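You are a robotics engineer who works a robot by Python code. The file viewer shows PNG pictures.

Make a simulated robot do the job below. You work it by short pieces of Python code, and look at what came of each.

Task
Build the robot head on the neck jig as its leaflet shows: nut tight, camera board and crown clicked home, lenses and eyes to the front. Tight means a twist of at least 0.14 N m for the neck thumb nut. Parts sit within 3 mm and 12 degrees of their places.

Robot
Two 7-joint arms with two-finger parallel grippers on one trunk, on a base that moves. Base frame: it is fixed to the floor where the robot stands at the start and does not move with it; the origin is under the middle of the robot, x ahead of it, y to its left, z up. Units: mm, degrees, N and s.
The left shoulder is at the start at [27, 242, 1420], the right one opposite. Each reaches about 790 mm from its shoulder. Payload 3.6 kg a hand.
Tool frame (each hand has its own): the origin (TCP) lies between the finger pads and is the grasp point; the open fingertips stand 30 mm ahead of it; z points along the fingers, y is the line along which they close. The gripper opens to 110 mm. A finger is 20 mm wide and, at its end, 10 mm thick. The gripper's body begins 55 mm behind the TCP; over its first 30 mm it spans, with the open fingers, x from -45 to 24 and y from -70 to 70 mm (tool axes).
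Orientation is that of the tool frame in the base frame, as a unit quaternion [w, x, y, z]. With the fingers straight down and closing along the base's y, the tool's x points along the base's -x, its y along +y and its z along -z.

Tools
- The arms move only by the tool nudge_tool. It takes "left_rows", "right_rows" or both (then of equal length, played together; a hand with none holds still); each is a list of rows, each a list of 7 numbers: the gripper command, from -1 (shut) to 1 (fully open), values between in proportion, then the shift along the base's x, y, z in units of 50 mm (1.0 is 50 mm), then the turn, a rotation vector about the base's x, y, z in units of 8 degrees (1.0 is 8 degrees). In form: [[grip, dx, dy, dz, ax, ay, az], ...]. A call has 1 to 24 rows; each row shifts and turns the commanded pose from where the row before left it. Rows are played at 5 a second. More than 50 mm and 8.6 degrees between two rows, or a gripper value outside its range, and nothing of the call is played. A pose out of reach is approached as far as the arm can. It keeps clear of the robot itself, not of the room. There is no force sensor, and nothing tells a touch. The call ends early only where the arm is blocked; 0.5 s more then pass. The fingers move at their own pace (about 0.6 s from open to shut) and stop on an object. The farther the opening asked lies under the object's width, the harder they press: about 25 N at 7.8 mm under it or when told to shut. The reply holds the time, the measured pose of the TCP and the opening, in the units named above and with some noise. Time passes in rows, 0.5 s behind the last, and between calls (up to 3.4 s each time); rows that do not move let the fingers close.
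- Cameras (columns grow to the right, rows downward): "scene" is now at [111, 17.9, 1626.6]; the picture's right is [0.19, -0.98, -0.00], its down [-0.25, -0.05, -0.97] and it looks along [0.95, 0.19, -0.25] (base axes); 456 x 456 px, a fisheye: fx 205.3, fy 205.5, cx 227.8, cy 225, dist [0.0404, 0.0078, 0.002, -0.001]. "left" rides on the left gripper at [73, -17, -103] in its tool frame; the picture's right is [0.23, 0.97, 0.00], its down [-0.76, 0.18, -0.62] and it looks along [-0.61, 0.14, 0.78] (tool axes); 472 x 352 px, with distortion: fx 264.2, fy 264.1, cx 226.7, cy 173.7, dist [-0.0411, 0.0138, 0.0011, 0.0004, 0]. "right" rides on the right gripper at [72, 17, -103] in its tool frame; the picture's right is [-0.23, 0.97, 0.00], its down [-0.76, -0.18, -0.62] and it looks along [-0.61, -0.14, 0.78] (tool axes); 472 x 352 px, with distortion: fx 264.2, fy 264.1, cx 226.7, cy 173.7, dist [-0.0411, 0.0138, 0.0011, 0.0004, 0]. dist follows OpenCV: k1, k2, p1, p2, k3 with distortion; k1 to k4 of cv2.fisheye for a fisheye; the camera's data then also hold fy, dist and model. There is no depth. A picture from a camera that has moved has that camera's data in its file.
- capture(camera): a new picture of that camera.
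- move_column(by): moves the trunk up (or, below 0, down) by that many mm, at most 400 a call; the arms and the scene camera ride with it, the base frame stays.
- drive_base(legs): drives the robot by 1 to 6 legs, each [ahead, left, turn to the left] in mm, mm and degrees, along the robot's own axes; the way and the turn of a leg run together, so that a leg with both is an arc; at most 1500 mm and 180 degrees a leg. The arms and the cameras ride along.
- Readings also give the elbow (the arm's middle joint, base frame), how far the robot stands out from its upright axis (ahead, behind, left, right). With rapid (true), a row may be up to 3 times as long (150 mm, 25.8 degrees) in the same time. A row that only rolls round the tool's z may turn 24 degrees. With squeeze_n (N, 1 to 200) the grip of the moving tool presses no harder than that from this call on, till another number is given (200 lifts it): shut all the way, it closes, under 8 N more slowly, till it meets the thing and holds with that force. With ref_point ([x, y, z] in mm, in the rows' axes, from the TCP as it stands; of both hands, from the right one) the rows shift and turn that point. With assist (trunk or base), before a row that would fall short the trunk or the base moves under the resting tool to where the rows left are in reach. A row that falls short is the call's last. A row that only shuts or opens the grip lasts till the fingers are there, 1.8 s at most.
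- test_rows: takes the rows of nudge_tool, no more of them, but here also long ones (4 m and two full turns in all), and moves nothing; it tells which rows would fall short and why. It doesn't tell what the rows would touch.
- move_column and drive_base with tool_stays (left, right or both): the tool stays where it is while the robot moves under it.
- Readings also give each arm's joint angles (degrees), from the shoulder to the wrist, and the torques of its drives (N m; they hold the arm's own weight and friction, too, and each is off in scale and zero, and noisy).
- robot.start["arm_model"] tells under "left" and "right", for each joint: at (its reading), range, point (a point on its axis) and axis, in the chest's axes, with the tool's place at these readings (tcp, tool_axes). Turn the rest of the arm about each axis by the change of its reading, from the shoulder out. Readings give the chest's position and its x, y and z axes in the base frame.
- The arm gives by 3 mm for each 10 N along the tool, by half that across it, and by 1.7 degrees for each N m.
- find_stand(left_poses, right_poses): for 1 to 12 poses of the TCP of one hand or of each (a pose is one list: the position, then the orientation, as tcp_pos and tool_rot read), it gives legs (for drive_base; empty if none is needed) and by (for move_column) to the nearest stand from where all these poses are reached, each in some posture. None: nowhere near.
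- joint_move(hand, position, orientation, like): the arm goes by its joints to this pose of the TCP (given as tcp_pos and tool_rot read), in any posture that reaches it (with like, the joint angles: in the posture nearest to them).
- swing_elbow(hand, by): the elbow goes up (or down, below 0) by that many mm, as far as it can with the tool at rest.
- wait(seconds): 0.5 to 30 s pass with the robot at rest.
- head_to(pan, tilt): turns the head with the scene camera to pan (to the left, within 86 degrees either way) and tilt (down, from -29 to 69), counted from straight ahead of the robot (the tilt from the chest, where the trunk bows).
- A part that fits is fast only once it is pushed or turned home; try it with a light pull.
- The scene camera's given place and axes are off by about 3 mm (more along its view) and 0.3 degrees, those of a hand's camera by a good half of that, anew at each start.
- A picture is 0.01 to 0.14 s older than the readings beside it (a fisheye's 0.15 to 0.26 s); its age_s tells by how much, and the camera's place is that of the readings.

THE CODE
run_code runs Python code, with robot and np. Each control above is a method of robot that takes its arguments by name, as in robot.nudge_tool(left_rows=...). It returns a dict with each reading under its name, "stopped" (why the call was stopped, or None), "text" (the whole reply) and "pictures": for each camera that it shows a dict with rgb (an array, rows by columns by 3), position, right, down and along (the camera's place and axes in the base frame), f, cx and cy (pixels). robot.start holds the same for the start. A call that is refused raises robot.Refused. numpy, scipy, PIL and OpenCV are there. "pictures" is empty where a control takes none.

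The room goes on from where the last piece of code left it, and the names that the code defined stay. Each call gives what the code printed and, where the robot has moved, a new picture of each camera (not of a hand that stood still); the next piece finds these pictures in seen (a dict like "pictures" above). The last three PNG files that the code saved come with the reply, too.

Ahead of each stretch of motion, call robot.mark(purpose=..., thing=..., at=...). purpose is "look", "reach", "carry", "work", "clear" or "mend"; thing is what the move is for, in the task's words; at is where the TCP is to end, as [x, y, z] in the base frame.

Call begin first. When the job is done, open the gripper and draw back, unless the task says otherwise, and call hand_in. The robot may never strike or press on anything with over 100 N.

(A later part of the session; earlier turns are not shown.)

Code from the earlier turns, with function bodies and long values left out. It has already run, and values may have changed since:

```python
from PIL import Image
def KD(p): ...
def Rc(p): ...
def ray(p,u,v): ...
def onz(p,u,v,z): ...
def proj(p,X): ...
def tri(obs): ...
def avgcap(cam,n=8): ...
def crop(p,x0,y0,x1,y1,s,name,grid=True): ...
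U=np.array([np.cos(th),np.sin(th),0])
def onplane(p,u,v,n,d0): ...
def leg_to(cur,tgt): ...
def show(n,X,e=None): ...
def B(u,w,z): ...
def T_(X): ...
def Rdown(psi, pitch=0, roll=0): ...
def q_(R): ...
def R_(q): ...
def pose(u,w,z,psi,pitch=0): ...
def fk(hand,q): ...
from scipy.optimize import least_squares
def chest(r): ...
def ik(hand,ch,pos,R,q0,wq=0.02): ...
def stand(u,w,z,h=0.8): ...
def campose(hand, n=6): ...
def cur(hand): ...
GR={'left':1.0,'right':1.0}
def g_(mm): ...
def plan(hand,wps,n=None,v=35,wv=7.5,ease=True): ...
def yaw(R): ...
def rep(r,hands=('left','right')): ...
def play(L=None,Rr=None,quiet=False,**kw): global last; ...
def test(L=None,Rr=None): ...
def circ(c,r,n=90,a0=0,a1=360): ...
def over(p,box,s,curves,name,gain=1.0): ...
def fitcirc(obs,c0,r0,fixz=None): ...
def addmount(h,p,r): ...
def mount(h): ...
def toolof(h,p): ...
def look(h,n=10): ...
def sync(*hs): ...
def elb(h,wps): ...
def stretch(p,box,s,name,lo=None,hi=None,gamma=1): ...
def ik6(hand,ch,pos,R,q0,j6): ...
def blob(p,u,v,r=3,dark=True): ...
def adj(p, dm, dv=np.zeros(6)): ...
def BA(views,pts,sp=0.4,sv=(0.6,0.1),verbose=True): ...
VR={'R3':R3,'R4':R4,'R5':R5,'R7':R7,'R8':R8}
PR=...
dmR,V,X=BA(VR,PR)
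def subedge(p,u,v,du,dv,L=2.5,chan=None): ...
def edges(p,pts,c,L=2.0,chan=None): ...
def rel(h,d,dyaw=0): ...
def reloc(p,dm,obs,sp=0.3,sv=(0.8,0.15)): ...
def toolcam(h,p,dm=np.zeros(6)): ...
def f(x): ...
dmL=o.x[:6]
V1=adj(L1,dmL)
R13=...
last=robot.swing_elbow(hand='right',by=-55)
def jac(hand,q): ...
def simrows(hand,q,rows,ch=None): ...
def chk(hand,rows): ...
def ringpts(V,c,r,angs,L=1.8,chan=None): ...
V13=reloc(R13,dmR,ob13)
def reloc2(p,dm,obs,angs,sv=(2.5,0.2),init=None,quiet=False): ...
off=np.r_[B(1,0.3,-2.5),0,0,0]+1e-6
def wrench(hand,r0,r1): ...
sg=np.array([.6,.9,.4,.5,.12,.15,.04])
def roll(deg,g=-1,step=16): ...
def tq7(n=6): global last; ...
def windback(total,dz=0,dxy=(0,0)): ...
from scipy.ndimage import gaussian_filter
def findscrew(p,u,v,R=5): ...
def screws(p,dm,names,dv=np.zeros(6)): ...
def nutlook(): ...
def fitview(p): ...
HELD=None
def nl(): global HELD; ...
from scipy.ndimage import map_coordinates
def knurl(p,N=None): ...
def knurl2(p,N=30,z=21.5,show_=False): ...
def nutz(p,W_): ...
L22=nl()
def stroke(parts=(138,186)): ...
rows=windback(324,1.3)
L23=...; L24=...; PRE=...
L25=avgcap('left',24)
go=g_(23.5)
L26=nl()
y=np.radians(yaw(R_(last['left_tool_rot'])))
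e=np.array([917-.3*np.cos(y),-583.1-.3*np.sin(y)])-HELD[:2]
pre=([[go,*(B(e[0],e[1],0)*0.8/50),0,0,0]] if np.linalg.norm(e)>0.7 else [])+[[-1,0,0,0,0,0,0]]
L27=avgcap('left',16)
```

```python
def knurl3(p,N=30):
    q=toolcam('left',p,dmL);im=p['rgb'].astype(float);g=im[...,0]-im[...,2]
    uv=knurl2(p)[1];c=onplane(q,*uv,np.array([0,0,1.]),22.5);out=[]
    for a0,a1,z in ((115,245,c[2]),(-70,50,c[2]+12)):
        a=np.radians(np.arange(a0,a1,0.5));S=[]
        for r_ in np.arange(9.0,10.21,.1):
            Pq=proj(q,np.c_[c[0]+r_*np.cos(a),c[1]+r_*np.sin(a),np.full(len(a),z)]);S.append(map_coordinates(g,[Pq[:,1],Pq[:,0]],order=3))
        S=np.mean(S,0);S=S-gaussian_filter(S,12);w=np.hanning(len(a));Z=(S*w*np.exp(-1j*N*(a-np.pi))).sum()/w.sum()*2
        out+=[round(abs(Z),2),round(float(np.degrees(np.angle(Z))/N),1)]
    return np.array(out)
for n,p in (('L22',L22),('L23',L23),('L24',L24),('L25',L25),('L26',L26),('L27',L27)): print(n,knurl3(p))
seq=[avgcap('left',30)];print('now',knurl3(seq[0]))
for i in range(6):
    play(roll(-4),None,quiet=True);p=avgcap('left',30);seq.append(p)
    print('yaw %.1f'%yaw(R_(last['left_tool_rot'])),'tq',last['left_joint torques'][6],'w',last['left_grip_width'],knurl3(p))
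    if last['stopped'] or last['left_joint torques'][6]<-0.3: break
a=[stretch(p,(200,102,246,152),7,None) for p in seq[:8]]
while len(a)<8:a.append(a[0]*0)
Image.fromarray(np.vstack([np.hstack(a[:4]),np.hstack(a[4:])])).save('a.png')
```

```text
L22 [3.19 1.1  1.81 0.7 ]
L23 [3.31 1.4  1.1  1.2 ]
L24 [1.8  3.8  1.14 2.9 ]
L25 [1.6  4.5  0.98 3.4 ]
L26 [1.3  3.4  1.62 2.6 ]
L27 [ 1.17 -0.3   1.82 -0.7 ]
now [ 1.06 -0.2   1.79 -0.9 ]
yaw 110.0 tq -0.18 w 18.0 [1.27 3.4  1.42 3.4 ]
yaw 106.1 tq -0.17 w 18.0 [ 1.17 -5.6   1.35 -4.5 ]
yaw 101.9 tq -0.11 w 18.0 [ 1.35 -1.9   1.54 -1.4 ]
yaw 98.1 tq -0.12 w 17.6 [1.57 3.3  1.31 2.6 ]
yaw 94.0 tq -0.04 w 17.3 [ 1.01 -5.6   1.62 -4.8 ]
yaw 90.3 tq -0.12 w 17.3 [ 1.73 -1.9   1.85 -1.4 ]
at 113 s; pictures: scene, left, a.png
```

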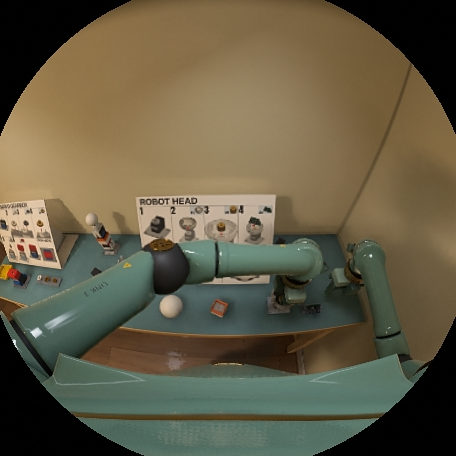

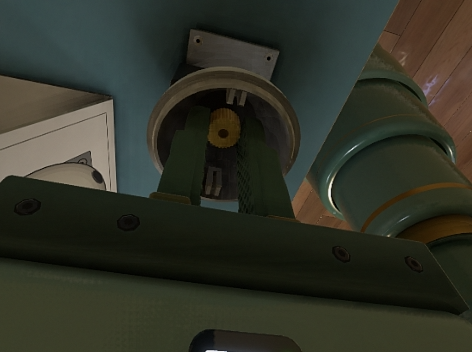

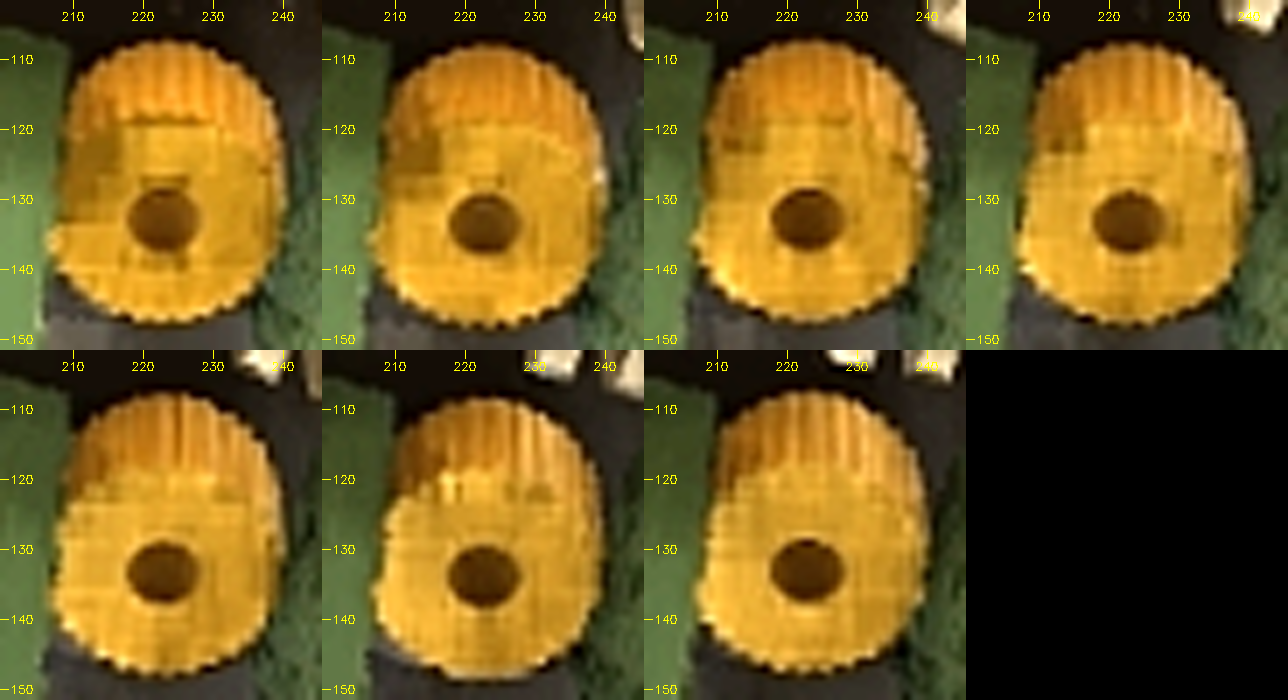

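```python
L28=nl();t0=[]
for i in range(3): last=robot.wait(seconds=0.5);t0.append(last['left_joint torques'])
t0=np.array(t0);print(t0[:,6],knurl2(L28)[1])
robot.mark(purpose='work',thing='neck thumb nut: light test pull',at=(np.array(last['left_tcp_pos'])+[0,0,7]).tolist())
play([[-1,0,0,3.5/50,0,0,0]]*2,None);t1=np.array(last['left_joint torques'])
L29=nl();print(knurl2(L29)[1])
J=wrench('left',last,last);dt=t1-t0.mean(0);print(dt)
F=np.linalg.lstsq((J[:3].T)/sg[:,None],dt/sg,rcond=None)[0];print('force by hand',T_(chest(last)[1]@F)) if np.ndim(sg) else None
```

```text
left tool by cam [ 915.63 -583.61  939.15] yaw 90.33 tilt(-0.24,0.08)
held [ 917.22 -583.12  916.52]
nut top on axis [ 916.77 -583.15  913.81] [222.82 133.19]
nut top on axis [ 917.05 -583.09  914.06] [222.82 133.19]
[-0.04 -0.07 -0.03] [222.82 133.19]
t 115.1 stopped None
left uwz [ 916.3 -584.3  940. ] cmd [ 914.6 -582.9  945.6] yaw 90.1 tilt(-0.3,0.1) w 17.9 
   q [64.1, -19.3, -97.7, 59.9, 94.1, -94.4, -158.4] tq [17.42, -8.46, 6.34, 2.08, -0.09, -0.11, 0.02] elb [ 856. -311. 1200.]
left tool by cam [ 916.04 -584.77  940.86] yaw 89.87 tilt(-0.45,-0.01)
held [ 917.43 -582.8   917.08]
nut top on axis [ 916.9  -583.12  913.68] [222.96 131.85]
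nut top on axis [ 917.23 -583.05  913.62] [222.96 131.85]
[222.96 131.85]
[ 5.63 -0.92  2.32  0.16 -0.42 -0.29  0.07]
force by hand [ 2.52  1.46 12.33]
at 115 s; pictures: scene
```

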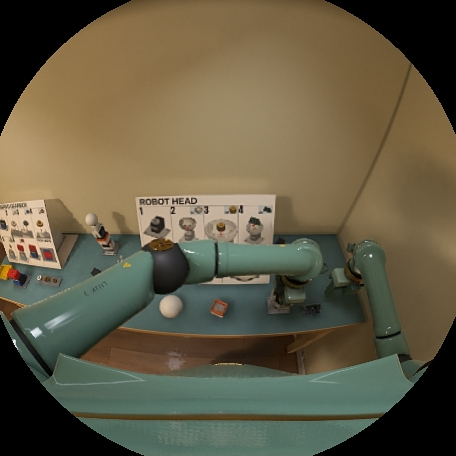

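```python
def mini(tag):
    p=avgcap('left',8);ob=screws(p,dmL,['sFR','sBR'],off);print(tag,'t',last['t'],'nut',knurl2(p)[1],'screws',np.mean(list(ob.values()),0),'z',last['left_tcp_pos'][2],'tq',last['left_joint torques'],'w',last['left_grip_width']);return p
for n,p in (('L28',L28),('L29',L29)): print(n,knurl2(p)[1],np.mean(list(screws(p,dmL,['sFR','sBR'],off).values()),0))
mini('now');last=robot.wait(seconds=1.0);mini('1 s')
play([[-1,0,0,3/50,0,0,0]],None,quiet=True);mini('+3')
last=robot.wait(seconds=1.0);p=mini('1 s')
```

```text
L28 [222.82 133.19] [232.86  49.27]
L29 [222.96 131.85] [232.46  48.49]
now t 115.1 nut [222.96 131.86] screws [232.46  48.49] z 940.0 tq [17.42, -8.46, 6.34, 2.08, -0.09, -0.11, 0.02] w 17.9
1 s t 116.1 nut [222.92 131.08] screws [232.38  48.22] z 940.4 tq [17.13, -8.48, 6.41, 1.94, -0.41, -0.03, 0.02] w 17.2
+3 t 117.3 nut [222.32 123.12] screws [232.13  45.91] z 947.0 tq [11.58, -5.41, 3.98, 1.35, -0.05, 0.1, 0.0] w 0.0
1 s t 118.3 nut [222.3  122.88] screws [232.19  45.64] z 946.9 tq [11.69, -5.39, 3.93, 1.44, 0.01, 0.09, 0.0] w 0.0
at 118 s; pictures: scene, left
```

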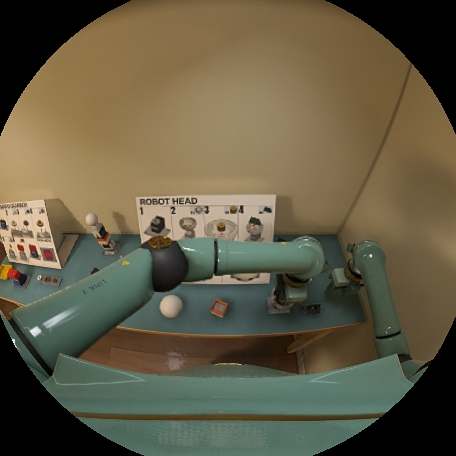

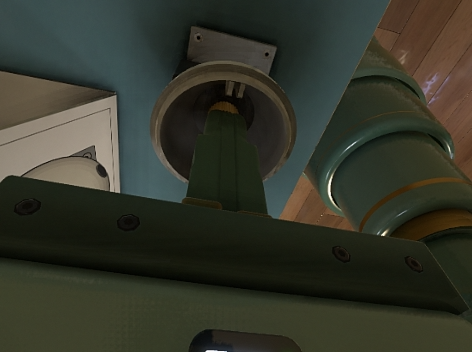

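```python
robot.mark(purpose='work',thing='neck thumb nut: final tightening with a deeper grip',at=(np.array(last['left_tcp_pos'])+[0,0,-11.5]).tolist())
go=g_(23.5)
play([[go,0,0,0,0,0,1],[go,0,0,0,0,0,1],[go,0,0,-3/50,0,0,1],[go,0,0,-4.5/50,0,0,1],[go,0,0,-4/50,0,0,1]],None,squeeze_n=200)
L30=nl();print(knurl3(L30))
stretch(L30,(135,25,315,190),6,'a.png',gamma=.8)
```

```text
t 120.4 stopped None
left uwz [ 915.4 -585.3  936.4] cmd [ 914.6 -582.9  937.1] yaw 129.6 tilt(-0.4,-0.1) w 24.1 
   q [64.8, -19.7, -99.5, 59.1, 94.8, -92.4, -119.4] tq [12.32, -5.91, 3.77, 1.39, 0.05, -0.02, -0.02] elb [ 856. -309. 1201.]
left tool by cam [ 915.82 -584.98  938.47] yaw 129.65 tilt(-0.41,-0.04)
held [ 916.32 -583.98  915.46]
nut top on axis [ 916.91 -583.21  914.86] [220.89 134.29]
nut top on axis [ 916.86 -583.27  914.31] [220.89 134.29]
[ 1.   -5.4   1.48 -4.5 ]
at 120 s; pictures: scene, left, a.png
```

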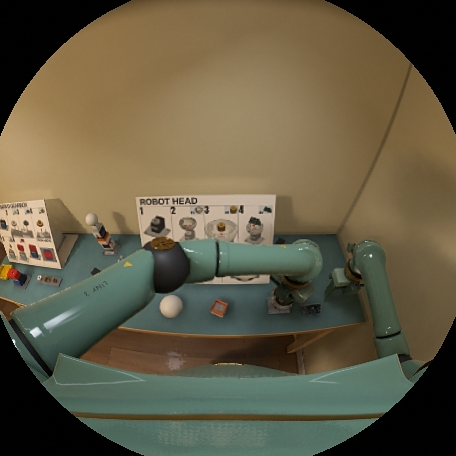

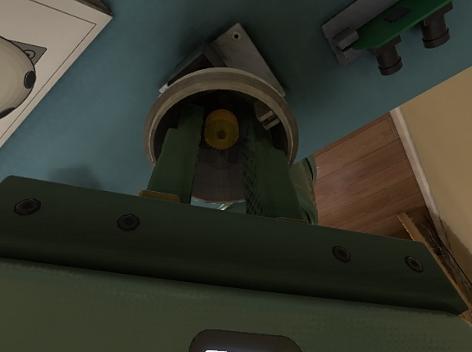

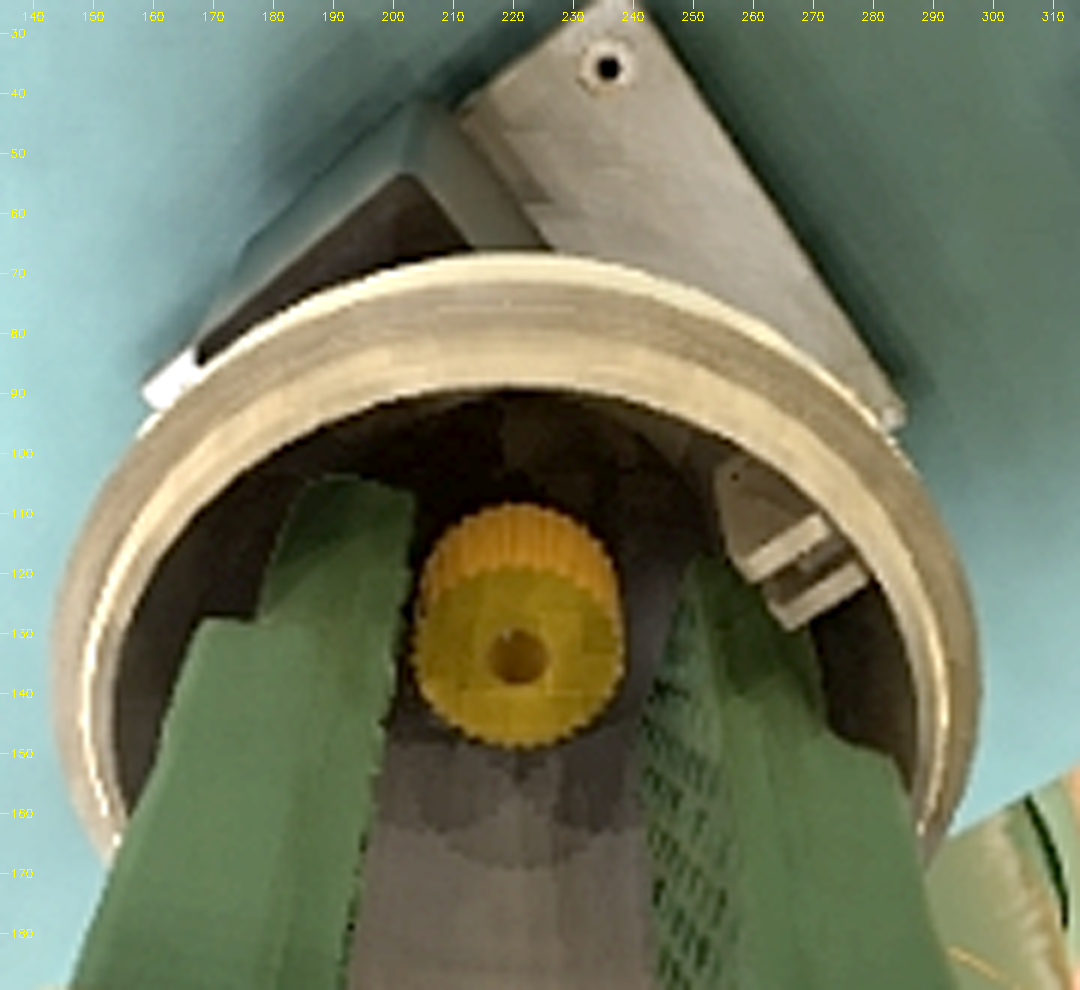

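```python
play([[go,*(B(.6,.8,-.3)/50),0,0,0],[-1,0,0,0,0,0,0]]+roll(-40,step=10),None)
p=avgcap('left',30);k=knurl3(p);y=yaw(R_(last['left_tool_rot']));print(k,'nut angle mod 12:',((k[1]+k[3])/2+y)%12,knurl2(p)[1])
tq7(6)
L31=nl();k=knurl3(L31);print(k,((k[1]+k[3])/2+y)%12)
```

```text
t 122.2 stopped None
left uwz [ 915.9 -583.3  938.2] cmd [ 915.2 -582.1  936.8] yaw 89.9 tilt(-0.3,0.1) w 17.4 
   q [64.5, -19.6, -99.3, 59.1, 94.6, -92.8, -159.2] tq [13.04, -6.71, 4.0, 1.48, -0.13, 0.14, -0.06] elb [ 856. -309. 1201.]
[1.7  4.8  1.44 5.8 ] nut angle mod 12: 11.216780868458883 [223.36 133.  ]
tq7 [0.08, 0.06, 0.05, -0.01, -0.03, 0.01] 0.027
left tool by cam [ 914.48 -583.01  936.99] yaw 89.91 tilt(-0.26,0.15)
held [ 917.27 -582.01  914.45]
nut top on axis [ 916.78 -583.15  913.42] [223.31 133.03]
nut top on axis [ 917.07 -583.09  913.69] [223.31 133.03]
[1.69 5.3  1.47 5.5 ] 11.316780868458892
at 125 s; pictures: scene, left
```

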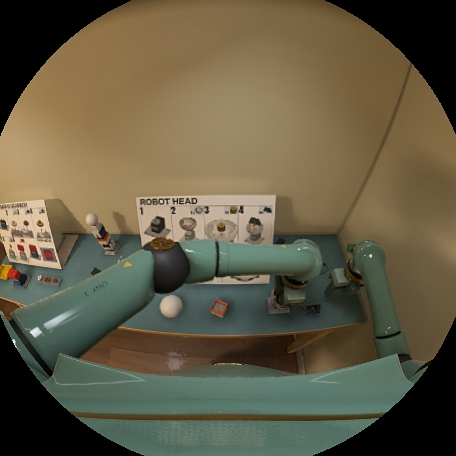

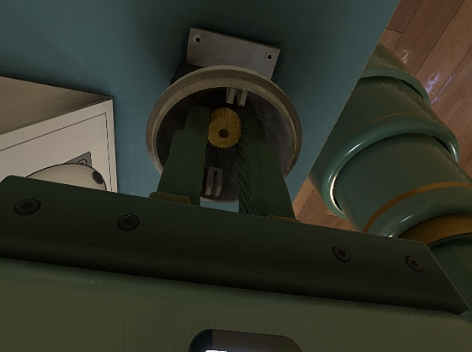

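```python
for i in range(2):
    play(roll(-4),None,quiet=True);p=avgcap('left',30);k=knurl3(p);y=yaw(R_(last['left_tool_rot']))
    print('yaw %.1f'%y,'tq',last['left_joint torques'][6],'w',last['left_grip_width'],k,knurl2(p)[1],last['left_joint angles'][6])
L32=p
a=[stretch(p,(135,25,315,190),4,None,gamma=.8) for p in (L28,L32)];Image.fromarray(np.hstack(a)).save('a.png')
```

```text
yaw 86.1 tq -0.12 w 17.2 [ 1.6  -2.6   1.11 -2.5 ] [223.14 133.72] -162.9
yaw 82.2 tq -0.19 w 17.2 [3.09 1.   1.46 2.3 ] [223.24 133.13] -167.0
at 126 s; pictures: scene, left, a.png
```

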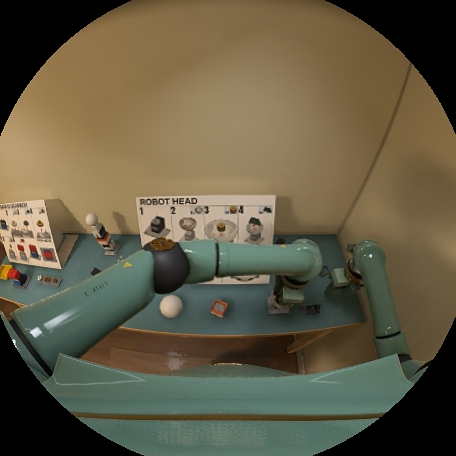

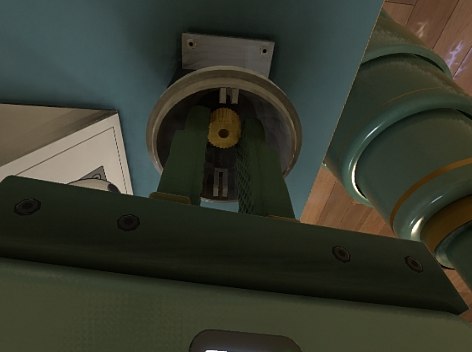

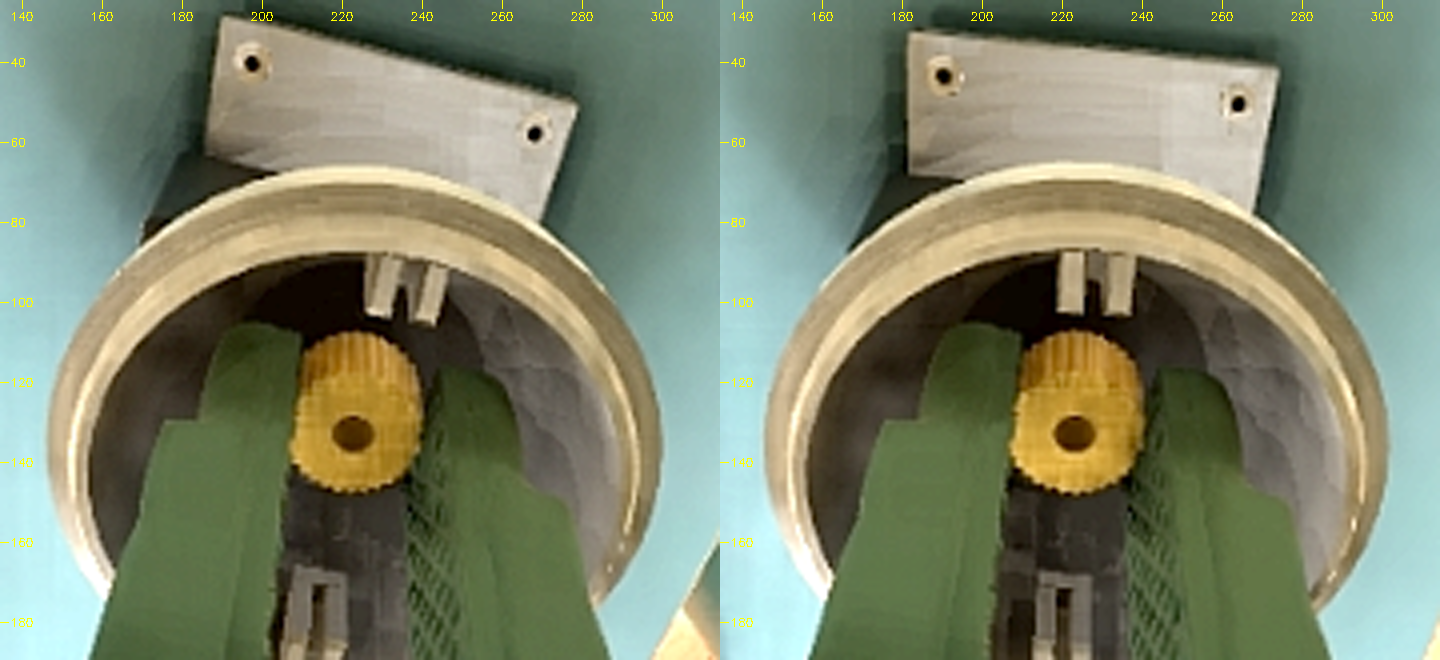

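```python
def nutang(p):
    k=knurl3(p);y=yaw(toolof('left',p)[1]);z=k[0]*np.exp(1j*np.radians(k[1]*30))+k[2]*np.exp(1j*np.radians(k[3]*30));return round((np.degrees(np.angle(z))/30+y)%12,1)
print([nutang(p) for p in (L24,L25,L26,L27,L28,L30,L31,L32)])
robot.mark(purpose='work',thing='neck thumb nut: final tightening',at=list(last['left_tcp_pos']))
play([[go,0,0,0,0,0,0]]+roll(48,go,24)+[[-1,0,0,0,0,0,0]]+roll(-44,step=22)+roll(-4),None)
L33=avgcap('left',30);print(nutang(L33),knurl3(L33),knurl2(L33)[1])
```

```text
[np.float64(3.3), np.float64(3.9), np.float64(3.3), np.float64(5.5), np.float64(4.7), np.float64(4.8), np.float64(11.3), np.float64(11.6)]
t 128.9 stopped None
left uwz [ 916.4 -583.9  937.6] cmd [ 915.2 -582.1  936.8] yaw 81.7 tilt(-0.3,0.2) w 17.2 
   q [64.2, -19.7, -98.6, 58.9, 94.3, -93.6, -167.3] tq [13.03, -4.96, 4.02, 0.66, -0.68, -0.23, -0.1] elb [ 857. -309. 1199.]
7.2 [ 1.6  -2.2   1.39 -2.7 ] [223.07 133.67]
at 129 s; pictures: scene
```

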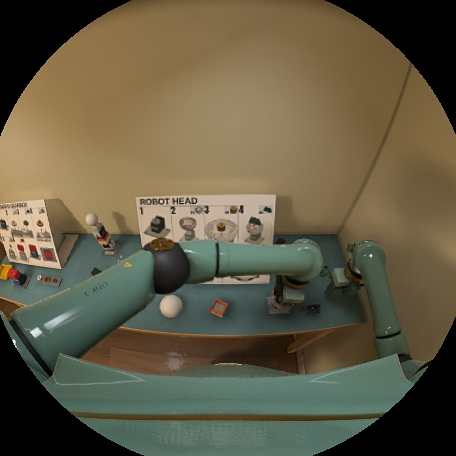

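```python
play(roll(-3,step=1),None);tq7(2)
L34=avgcap('left',30);print(nutang(L34),knurl3(L34),last['left_grip_width'])
```

```text
t 129.7 stopped None
left uwz [ 916.4 -583.8  937.6] cmd [ 915.2 -582.1  936.8] yaw 79.3 tilt(-0.4,0.2) w 17.2 
   q [64.1, -19.7, -98.4, 58.9, 94.3, -93.7, -169.7] tq [11.75, -4.98, 3.16, 1.49, -0.41, -0.13, -0.22] elb [ 858. -308. 1198.]
tq7 [-0.09, -0.06] -0.075
7.8 [2.76 0.5  1.27 0.7 ] 17.1
at 131 s; pictures: scene
```

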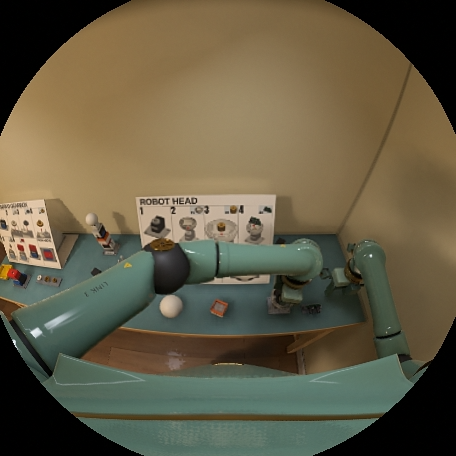

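```python
_,VV,_=BA(VR,PR,verbose=False);V7=VV['R7'];V8=VV['R8']
stretch(R13,(185,115,285,190),12,'a.png',gamma=.7)
for n,o in [('Lblk outer front',[(V7,211.3,20.5),(V8,347.5,91.5)]),('Lblk inner front',[(V7,190,20),(V8,365,92)]),('Rblk inner front',[(V7,170.3,18.6),(V8,380,93.3)]),('Rblk outer front',[(V7,149.3,18.3),(V8,399,94)]),
  ('top L',[(V7,209.8,34.8),(V8,355.5,84.6)]),('top R',[(V7,149.3,33),(V8,406,87)]),('shoulder L',[(V7,222,32),(V8,336.5,78)]),('post back L outer back',[(V7,228.5,39.5),(V8,328.5,65.3)])]:
    X,e=tri(o);print(n,T_(X),e)
for uv in [(344,67.6),(386,70)]: print('bottom',T_(onplane(V8,*uv,U,897.1)))
for uv in [(338,108),(353,111),(370,108.5),(385,113)]: print('lens',T_(onz(V8,*uv,879)))
cc=T_(onz(V1,214.5,59,849));print('crown',cc)
pts=[(181.5,58),(247.7,59),(214,23.3),(215,94),(191,34),(238,34),(191,84),(238,84)];print(fitcirc([(V1,pts)],(905,-236,855),38,856))
for uv in [(215.5,93.8),(238.3,83.3)]:
    X=T_(onz(V1,*uv,862));print(X,np.degrees(np.arctan2(X[1]+233,X[0]-905)))
```

```text
Lblk outer front [ 888.92 -673.7   882.47] [array([-0.3,  0.3]), array([-0.3,  0.2])]
Lblk inner front [ 889.1  -687.2   881.91] [array([-0.1,  0.1]), array([-0.1,  0.1])]
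Rblk inner front [ 888.61 -699.61  881.07] [array([ 0.3, -0.3]), array([ 0.4, -0.2])]
Rblk outer front [ 888.97 -713.12  882.08] [array([-0.1,  0.1]), array([-0.2,  0.1])]
top L [ 896.25 -674.43  888.8 ] [array([-0.5,  0.5]), array([-0.6,  0.3])]
top R [ 896.32 -712.61  887.23] [array([ 0.3, -0.3]), array([ 0.4, -0.2])]
shoulder L [ 896.28 -666.35  875.25] [array([ 0.3, -0.3]), array([ 0.4, -0.2])]
post back L outer back [ 902.56 -661.58  866.31] [array([ 0.4, -0.4]), array([ 0.5, -0.3])]
bottom [ 897.1 -680.4  851. ]
bottom [ 897.1  -715.43  851.16]
lens [ 874.54 -672.42  879.  ]
lens [ 872.64 -684.97  879.  ]
lens [ 875.34 -697.63  879.  ]
lens [ 872.21 -711.04  879.  ]
crown [ 907.16 -236.35  849.  ]
(array([ 907.95, -235.85,  855.  ,   39.05]), np.float64(0.5251480956420512))
[ 943.52 -226.59  862.  ] 9.443998596624239
[ 924.16 -202.92  862.  ] 57.51160922244302
at 131 s; pictures: a.png
```

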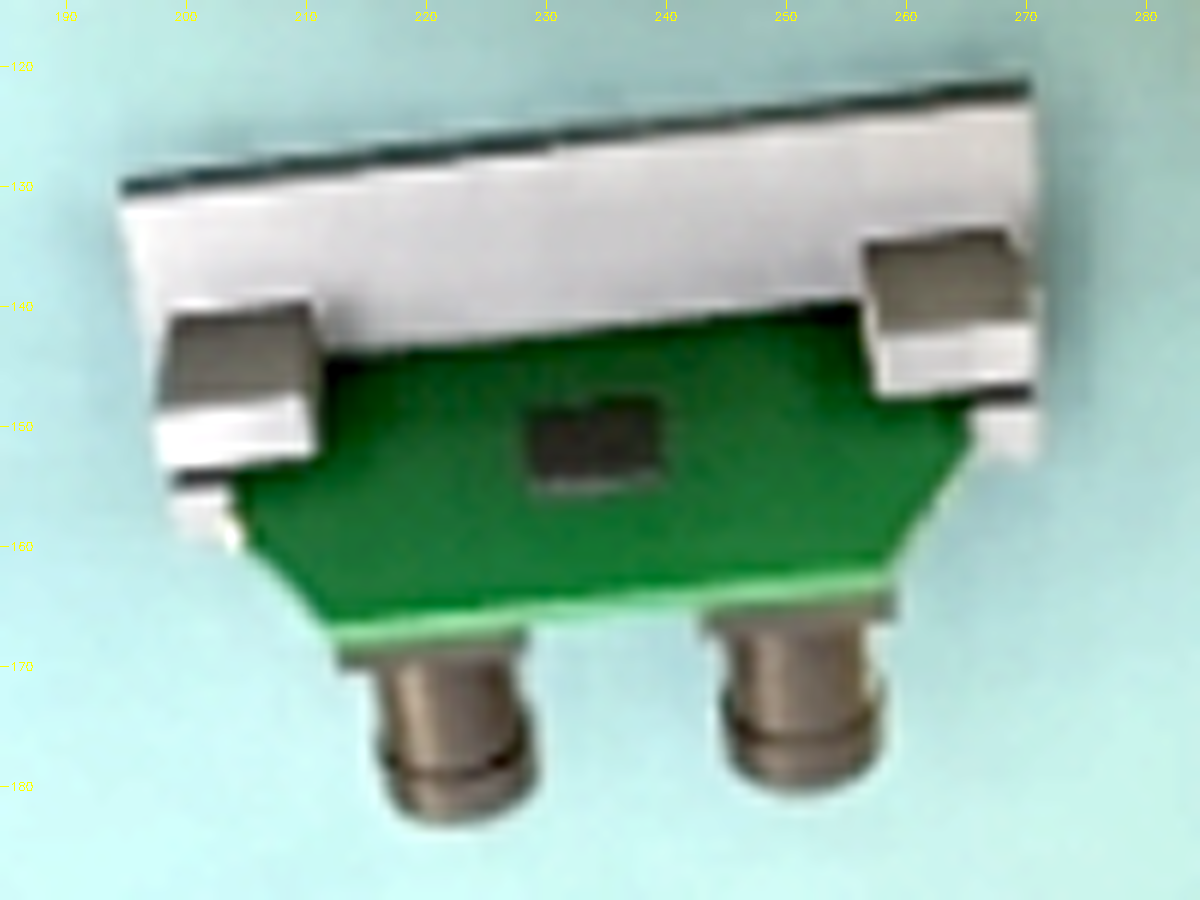

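```python
robot.mark(purpose='clear',thing='neck thumb nut',at=(np.array(last['left_tcp_pos'])+[0,0,70]).tolist())
play([[go,0,0,0,0,0,0],[go,0,0,10/50,0,0,.5],[go,0,0,18/50,0,0,1]],None)
L35=avgcap('left',20);print(nutang(L35))
last=robot.move_column(by=70,tool_stays='right');sync('left','right');rep(last);print(last['stands out'],T_(last['chest position']))
Rr=plan('right',[((900,-730,926),Rdown(180)),((884.6,-693.4,924),Rdown(180)),((884.6,-693.4,900.5),Rdown(180)),((884.6,-693.4,940),Rdown(180)),((888,-670,988),Rdown(180)),((905,-583,988),Rdown(180)),((905,-583,966),Rdown(180))],v=25)
for o in simrows('right',last['right_joint angles'],Rr): print(*o)
```

```text
t 131.8 stopped None
left uwz [ 916.9 -582.8  965.5] cmd [ 915.2 -582.1  964.8] yaw 91.1 tilt(0.1,0.2) w 23.1 
   q [67.5, -18.4, -97.3, 64.1, 97.4, -97.1, -153.8] tq [11.93, -5.14, 4.19, 1.16, 0.11, 0.07, -0.06] elb [ 868. -305. 1211.]
4.3
t 133.4 stopped None
left uwz [ 916.8 -584.5 1035.8] cmd [ 916.8 -584.5 1035.8] yaw 90.9 tilt(-0.1,0.3) w 23.1 
   q [59.7, -18.6, -87.8, 61.9, 91.0, -105.2, -155.2] tq [12.74, -6.01, 3.54, 2.19, 0.08, -0.07, 0.06] elb [ 845. -306. 1258.]
right uwz [ 924.5 -771.3  923.4] cmd [ 924.5 -771.3  923.4] yaw 179.8 tilt(-0.0,-0.2) w 56.3 
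   q [2.3, 23.1, -3.3, 94.8, 61.5, -115.8, -136.3] tq [6.46, 4.65, 1.85, 5.44, -0.11, -0.09, -0.47] elb [ 635. -785. 1122.]
[452.0, 302.0, 309.0, 425.0] [ 581.82 -420.51 1406.6 ]
[   1.   23.   -4.   97.   61. -117. -135.] [ 631. -780. 1117.]
[  -1.   21.   -4.  100.   61. -118. -132.] [ 621. -773. 1114.]
[  -2.   20.   -6.  103.   60. -119. -130.] [ 612. -764. 1110.]
[  -4.   17.   -8.  106.   58. -121. -126.] [ 603. -751. 1106.]
[  -4.   17.  -10.  104.   55. -117. -128.] [ 602. -749. 1105.]
[  -4.   17.  -10.  103.   54. -115. -129.] [ 602. -750. 1105.]
[  -4.   17.   -8.  108.   59. -124. -124.] [ 602. -747. 1105.]
[  -4.   15.   -6.  112.   64. -133. -119.] [ 605. -740. 1103.]
[  -2.   12.   -6.  116.   69. -144. -112.] [ 612. -724. 1099.]
[  -1.   10.   -7.  116.   69. -147. -109.] [ 617. -712. 1097.]
[   0.    7.  -11.  115.   67. -147. -107.] [ 626. -694. 1096.]
[   2.    4.  -14.  113.   64. -148. -104.] [ 635. -676. 1095.]
[   3.    2.  -16.  111.   63. -148. -103.] [ 641. -665. 1095.]
[   3.    3.  -18.  110.   61. -144. -104.] [ 641. -672. 1096.]
[   3.    5.  -20.  108.   59. -138. -106.] [ 641. -682. 1096.]
at 133 s; pictures: scene, left
```

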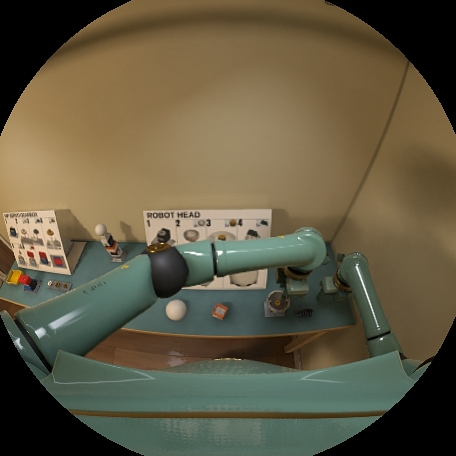

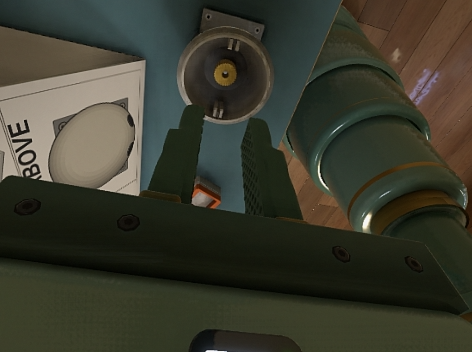

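```python
L=plan('left',[((912,-480,1020),Rdown(126),g_(45)),((908,-330,975),Rdown(178),g_(80)),((907,-236,940),Rdown(207),g_(96))],n=17)
Rr=[[GR['right'],0,0,0,0,0,0]]*6+plan('right',[((900,-735,925),Rdown(180)),((884.6,-693.4,924),Rdown(180),g_(54))],n=11)
chk('left',L)
if chk('right',Rr) and test(L,Rr):
    robot.mark(purpose='reach',thing='camera board (right hand) and crown (left hand)',at=B(884.6,-693.4,924).tolist())
    play(L,Rr)
    L36=look('left',16);R15=look('right',16)
    stretch(R15,(140,30,320,170),7,'a.png',gamma=.7);stretch(L36,(130,10,320,180),6,'b.png')
```

```text
left elbow w min -294 end [ 778.    6. 1226.] q min [  45.  -16.  -90.   65.   76. -106. -151.] q max [ 60.  41. -85. 105.  92. -89. -60.]
right elbow w min -783 end [ 602. -748. 1105.] q min [  -4.   17.   -9.   95.   57. -120. -136.] q max [   2.   23.   -3.  106.   62. -116. -126.]
test: every row is in reach
t 137.7 stopped None
left uwz [ 906.5 -233.3  941.2] cmd [ 907. -236.  940.] yaw -153.1 tilt(0.1,0.2) w 96.4 
   q [42.9, 41.0, -82.3, 103.4, 75.0, -90.0, -61.2] tq [10.61, 2.74, 3.66, 2.61, -0.03, 0.05, -0.05] elb [ 767.    5. 1223.]
right uwz [ 885.7 -691.5  924.8] cmd [ 884.6 -693.4  924. ] yaw 179.8 tilt(-0.1,0.0) w 55.1 
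   q [-4.1, 17.1, -9.0, 105.0, 56.5, -119.0, -126.5] tq [5.63, 2.6, 0.37, 5.38, -0.14, -0.13, -0.38] elb [ 602. -750. 1109.]
left tool by cam [ 906.1  -234.47  940.51] yaw -153.03 tilt(0.09,0.29)
right tool by cam [ 886.03 -691.3   924.9 ] yaw 179.84 tilt(-0.01,0.04)
at 138 s; pictures: scene, right, left, a.png, b.png
```

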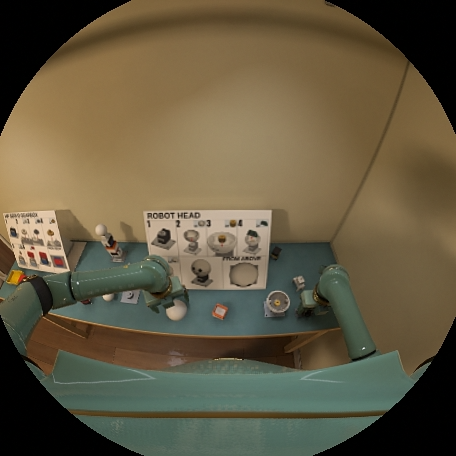

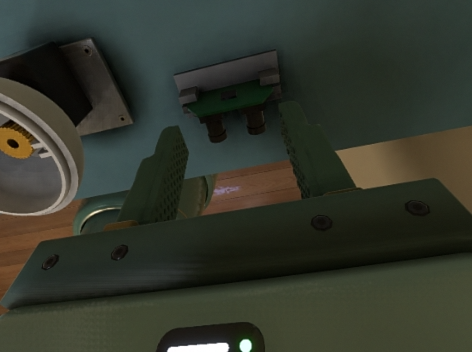

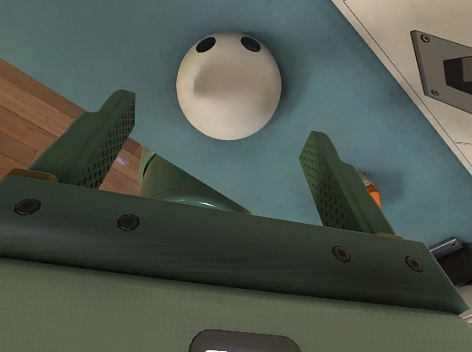

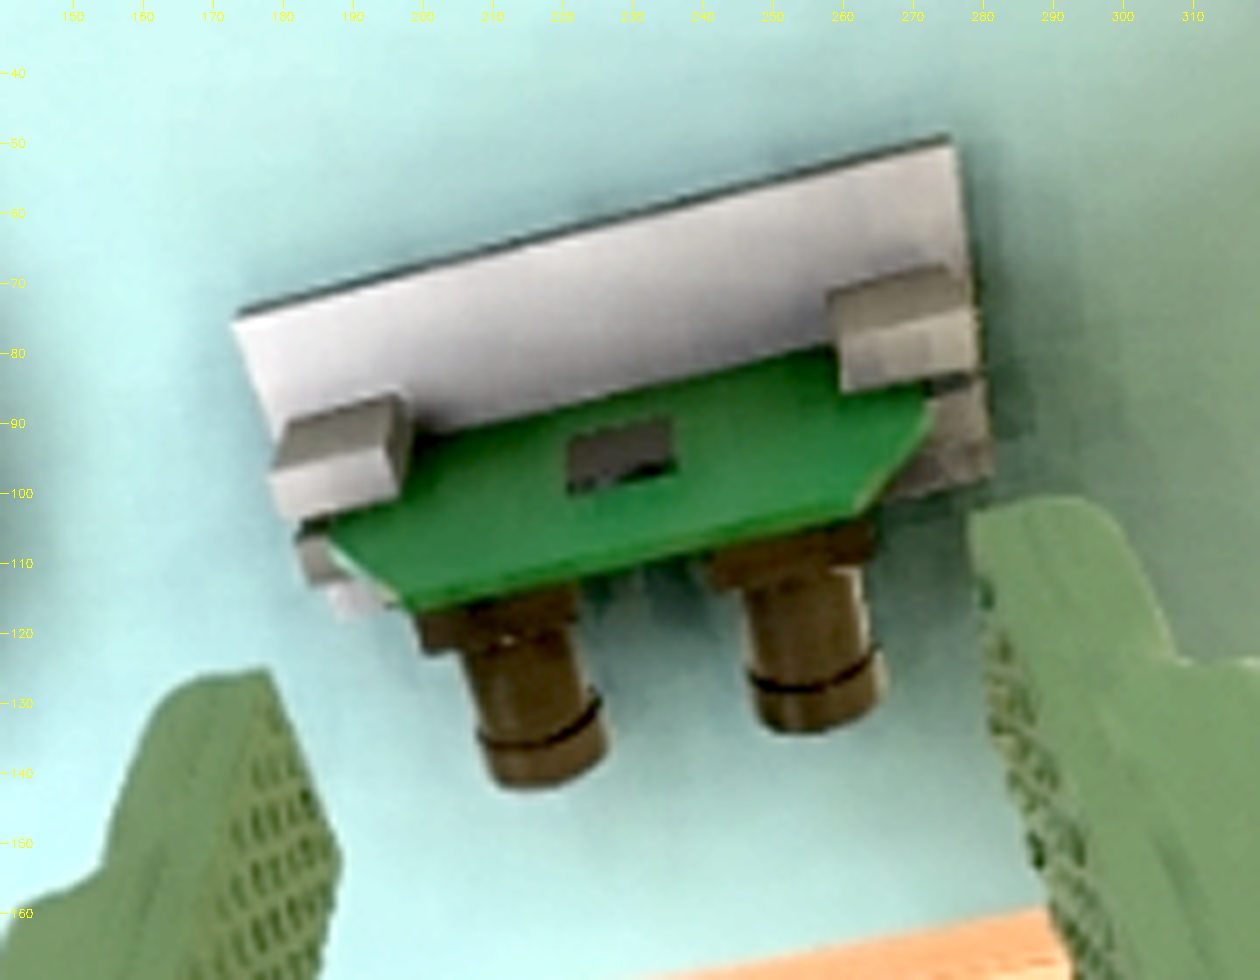

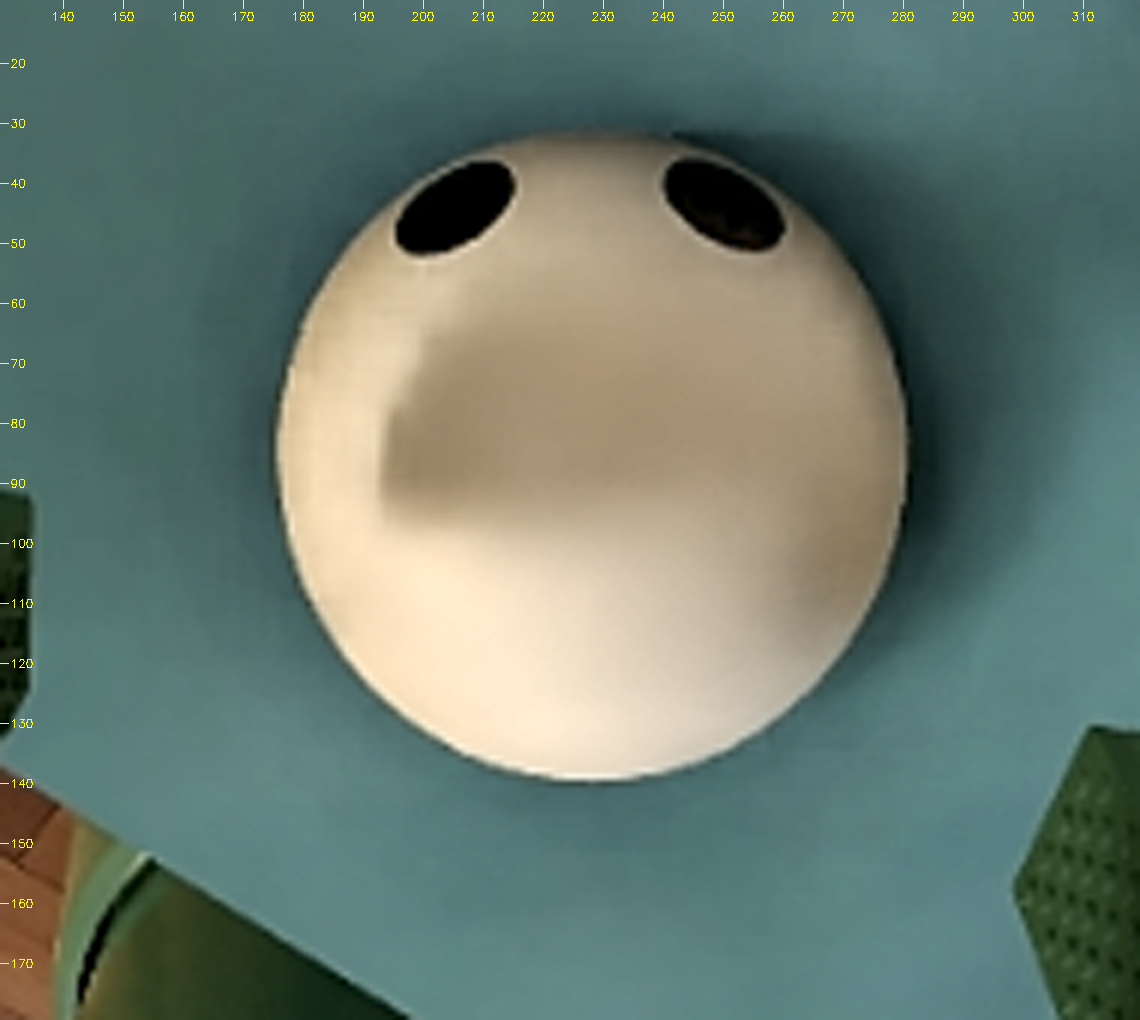

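```python
fr2=[((10,57.1,30),(330.3,92.3)),((-10,57.1,30),(330,124.5)),((10,-29.6,30),(178,125.3)),((-10,-29.6,30),(188.3,152)),((10,29.6,30),(278,103)),((10,-33.1,30),(171.8,126.3)),((-10,-33.1,30),(183,153.5))]
q=toolcam('right',R15,dmR);print([(proj(q,X_)[0]-uv).round(1) for X_,uv in fr2])
def f(x): return np.r_[x/1.0,np.concatenate([(proj(q,np.array(X_)+x)[0]-uv)/.5 for X_,uv in fr2])]
o=least_squares(f,np.zeros(3));fo=o.x;print('finger offset in tool',fo,(o.fun[3:]*.5).round(1))
ob=screws(R15,dmR,['sBR','sFR']);ob['hBL']=(172.8,75.6);print(ob)
V15=reloc(R15,dmR,ob,sv=(1.2,.15))
def tool2w(V,Xt,h='right',dm=None):
    q=toolcam(h,V,dmR if h=='right' else dmL);return T_(V['position']+Rc(V)@(Rc(q).T@(np.array(Xt,float)-q['position'])))
print('tip centre',tool2w(V15,np.array([0,0,30])+fo),'tip near edge',tool2w(V15,np.array([10,0,30])+fo))
for n,o in [('top L back',[(V15,197.5,115),(V13,212,166.3)]),('top R back',[(V15,261.7,101),(V13,258,161.5)]),('top L mid',[(V15,198,116),(V7,209.8,34.8),(V8,355.5,84.6)]),('top R mid',[(V15,262,102),(V7,149.3,33),(V8,406,87)]),
 ('Lblk of',[(V15,200.3,123),(V7,211.3,20.5),(V8,347.5,91.5)]),('Rblk of',[(V15,264.3,109.5),(V7,149.3,18.3),(V8,399,94)]),('shL',[(V15,186.7,107),(V13,203.8,158.5),(V8,336.5,78)]),('shR',[(V15,272.5,89),(V13,265.3,151.7)])]:
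    X,e=tri(o);print(n,T_(X),e)
```

```text
[array([ 2.2, -1.3]), array([ 2.2, -0.3]), array([-2. , -0.6]), array([-1.1,  1.1]), array([ 2.3, -1. ]), array([-1.6, -0.3]), array([-1.2,  0.7])]
finger offset in tool [-1.75 -0.3   3.03] [-0.2 -0.2  0.  -0.  -0.7 -0.4 -0.1  0.7  1.2 -0.2 -0.2 -0.1 -0.1  0.3]
{'sBR': (np.float64(86.18), np.float64(50.62)), 'sFR': (np.float64(121.99), np.float64(118.65)), 'hBL': (172.8, 75.6)}
reloc [ 1.08 -1.29 -0.85] [-0.   -0.01  0.01] res [ 0.1  0.2 -0.2  0.   0.1 -0.3]
tip centre [ 885.37 -692.27  891.02] tip near edge [ 895.37 -692.3   891.02]
top L back [ 895.87 -674.2   884.95] [array([-0.6,  0.3]), array([ 0.4, -0.2])]
top R back [ 895.88 -712.49  885.06] [array([-0.7,  0.2]), array([ 0.5, -0.1])]
top L mid [ 896.28 -674.91  887.64] [array([-0.5,  0.5]), array([-1.2,  0.1]), array([-0.6, -0.3])]
top R mid [ 896.27 -712.75  887.11] [array([-0.3, -0.1]), array([ 0.1, -0.4]), array([ 0.5, -0.2])]
Lblk of [ 888.94 -673.87  881.96] [array([-0.1,  0.3]), array([-0.5,  0.2]), array([-0.4, -0.1])]
Rblk of [ 888.88 -713.43  881.75] [array([-0.5, -0.1]), array([-0.5, -0.1]), array([-0.1,  0. ])]
shL [ 896.54 -666.64  873.45] [array([0. , 1.8]), array([ 0.4, -0.2]), array([ 0. , -1.4])]
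shR [ 896.87 -720.12  873.68] [array([-1.1,  0.2]), array([ 0.8, -0.1])]
at 138 s; pictures: none, as the robot has not moved
```

```python
sync('right');tc=tool2w(V15,[0,0,30]);print(tc)
d=np.array([884.2,-693.5,870.8])-tc
robot.mark(purpose='reach',thing='camera board',at=B(*rel('right',d)[0]).tolist())
play(None,plan('right',[rel('right',(d[0],d[1],-5),0.15),rel('right',d,0.15)],n=4))
R16=look('right',16)
ob=screws(R16,dmR,['sBR','sFR'],np.r_[B(1,-1,-.8),0,0,0]);V16=reloc(R16,dmR,ob,sv=(1.2,.15));print(tool2w(V16,[0,0,30]),tool2w(V16,[10,0,30]))
stretch(R16,(140,55,320,185),7,'a.png',gamma=.7)
```

```text
[ 887.12 -692.58  894.05]
t 139.0 stopped None
right uwz [ 883.3 -693.9  899.8] cmd [ 882.8 -692.5  901.5] yaw -179.6 tilt(-0.1,0.0) w 55.1 
   q [-4.4, 18.1, -10.9, 101.1, 53.2, -112.0, -130.0] tq [4.46, 2.27, 0.59, 5.69, -0.22, -0.09, -0.43] elb [ 600. -755. 1111.]
right tool by cam [ 884.28 -693.26  901.26] yaw -179.66 tilt(-0.12,0.04)
reloc [-0.66  0.06 -0.74] [-0.02  0.01  0.01] res [ 0.   0.1 -0.1 -0.1]
[ 883.55 -693.19  870.52] [ 893.55 -693.13  870.49]
at 139 s; pictures: scene, right, a.png
```

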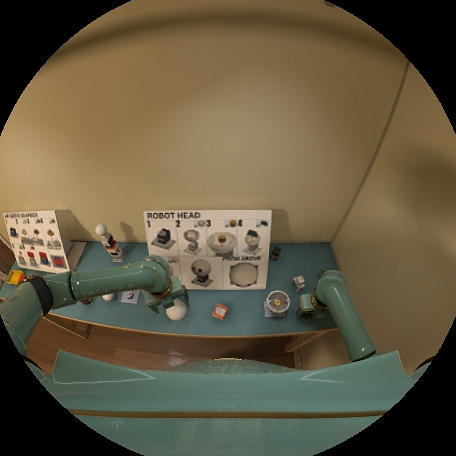

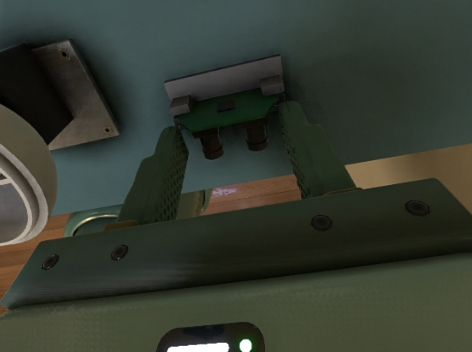

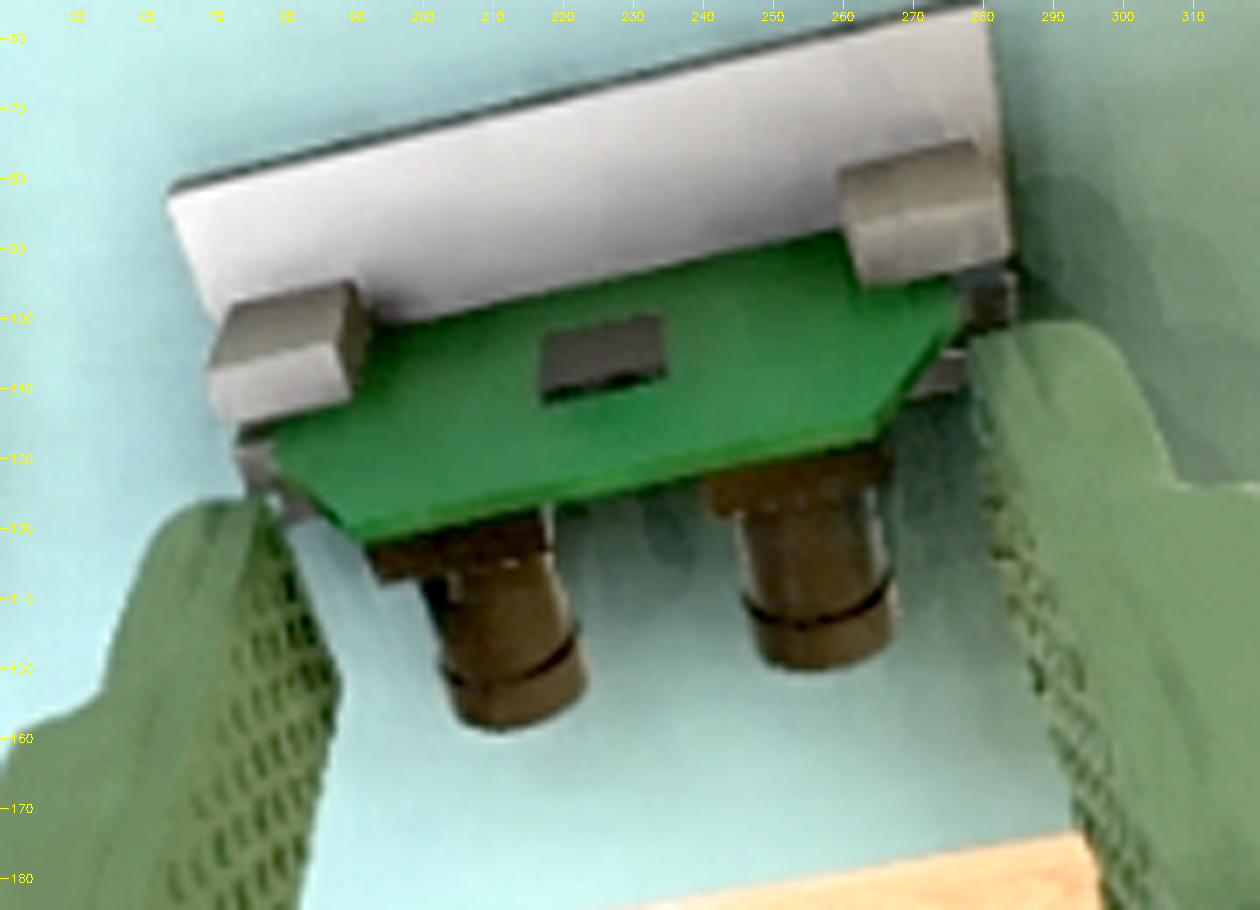

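```python
play(None,[[GR['right'],*(B(.7,-.2,0)/50),0,0,0],[-1,0,0,0,0,0,0]],squeeze_n=25)
R17=look('right',16)
ob=screws(R17,dmR,['sBR','sFR']);V17=reloc(R17,dmR,ob,sv=(1.2,.15));print(tool2w(V17,[0,0,30]))
stretch(R17,(140,55,320,185),7,'a.png',gamma=.7)
if 35<last['right_grip_width']<41.5:
    robot.mark(purpose='carry',thing='camera board to the slots in the shell',at=B(*rel('right',(0,0,40))[0]).tolist())
    Rr=plan('right',[rel('right',(0,0,40))],n=4)
    play(None,Rr)
    R18=look('right',16);stretch(R18,(140,55,320,185),7,'b.png',gamma=.7)
```

```text
t 140.0 stopped None
right uwz [ 882.2 -693.9  901.7] cmd [ 883.5 -692.7  901.5] yaw -179.7 tilt(-0.1,0.1) w 38.9 
   q [-4.4, 18.3, -10.8, 101.1, 53.4, -112.0, -130.0] tq [5.47, 1.53, 0.28, 5.67, -0.11, 0.02, -0.41] elb [ 603. -754. 1110.]
right tool by cam [ 884.12 -694.84  901.67] yaw -179.71 tilt(-0.05,0.02)
reloc [-0.75  0.71 -0.8 ] [-0.01  0.02 -0.  ] res [ 0.1  0.1 -0.1 -0.1]
[ 883.33 -694.12  870.86]
t 141.2 stopped None
right uwz [ 881.8 -693.1  941.5] cmd [ 883.5 -692.7  941.5] yaw -179.7 tilt(0.0,0.1) w 38.9 
   q [-4.7, 17.0, -7.6, 109.1, 60.1, -124.9, -123.8] tq [5.91, 1.17, 0.48, 5.08, -0.04, -0.2, -0.4] elb [ 600. -751. 1108.]
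right tool by cam [ 882.93 -694.59  941.13] yaw -179.66 tilt(-0.13,0.13)
at 141 s; pictures: scene, right, a.png, b.png
```

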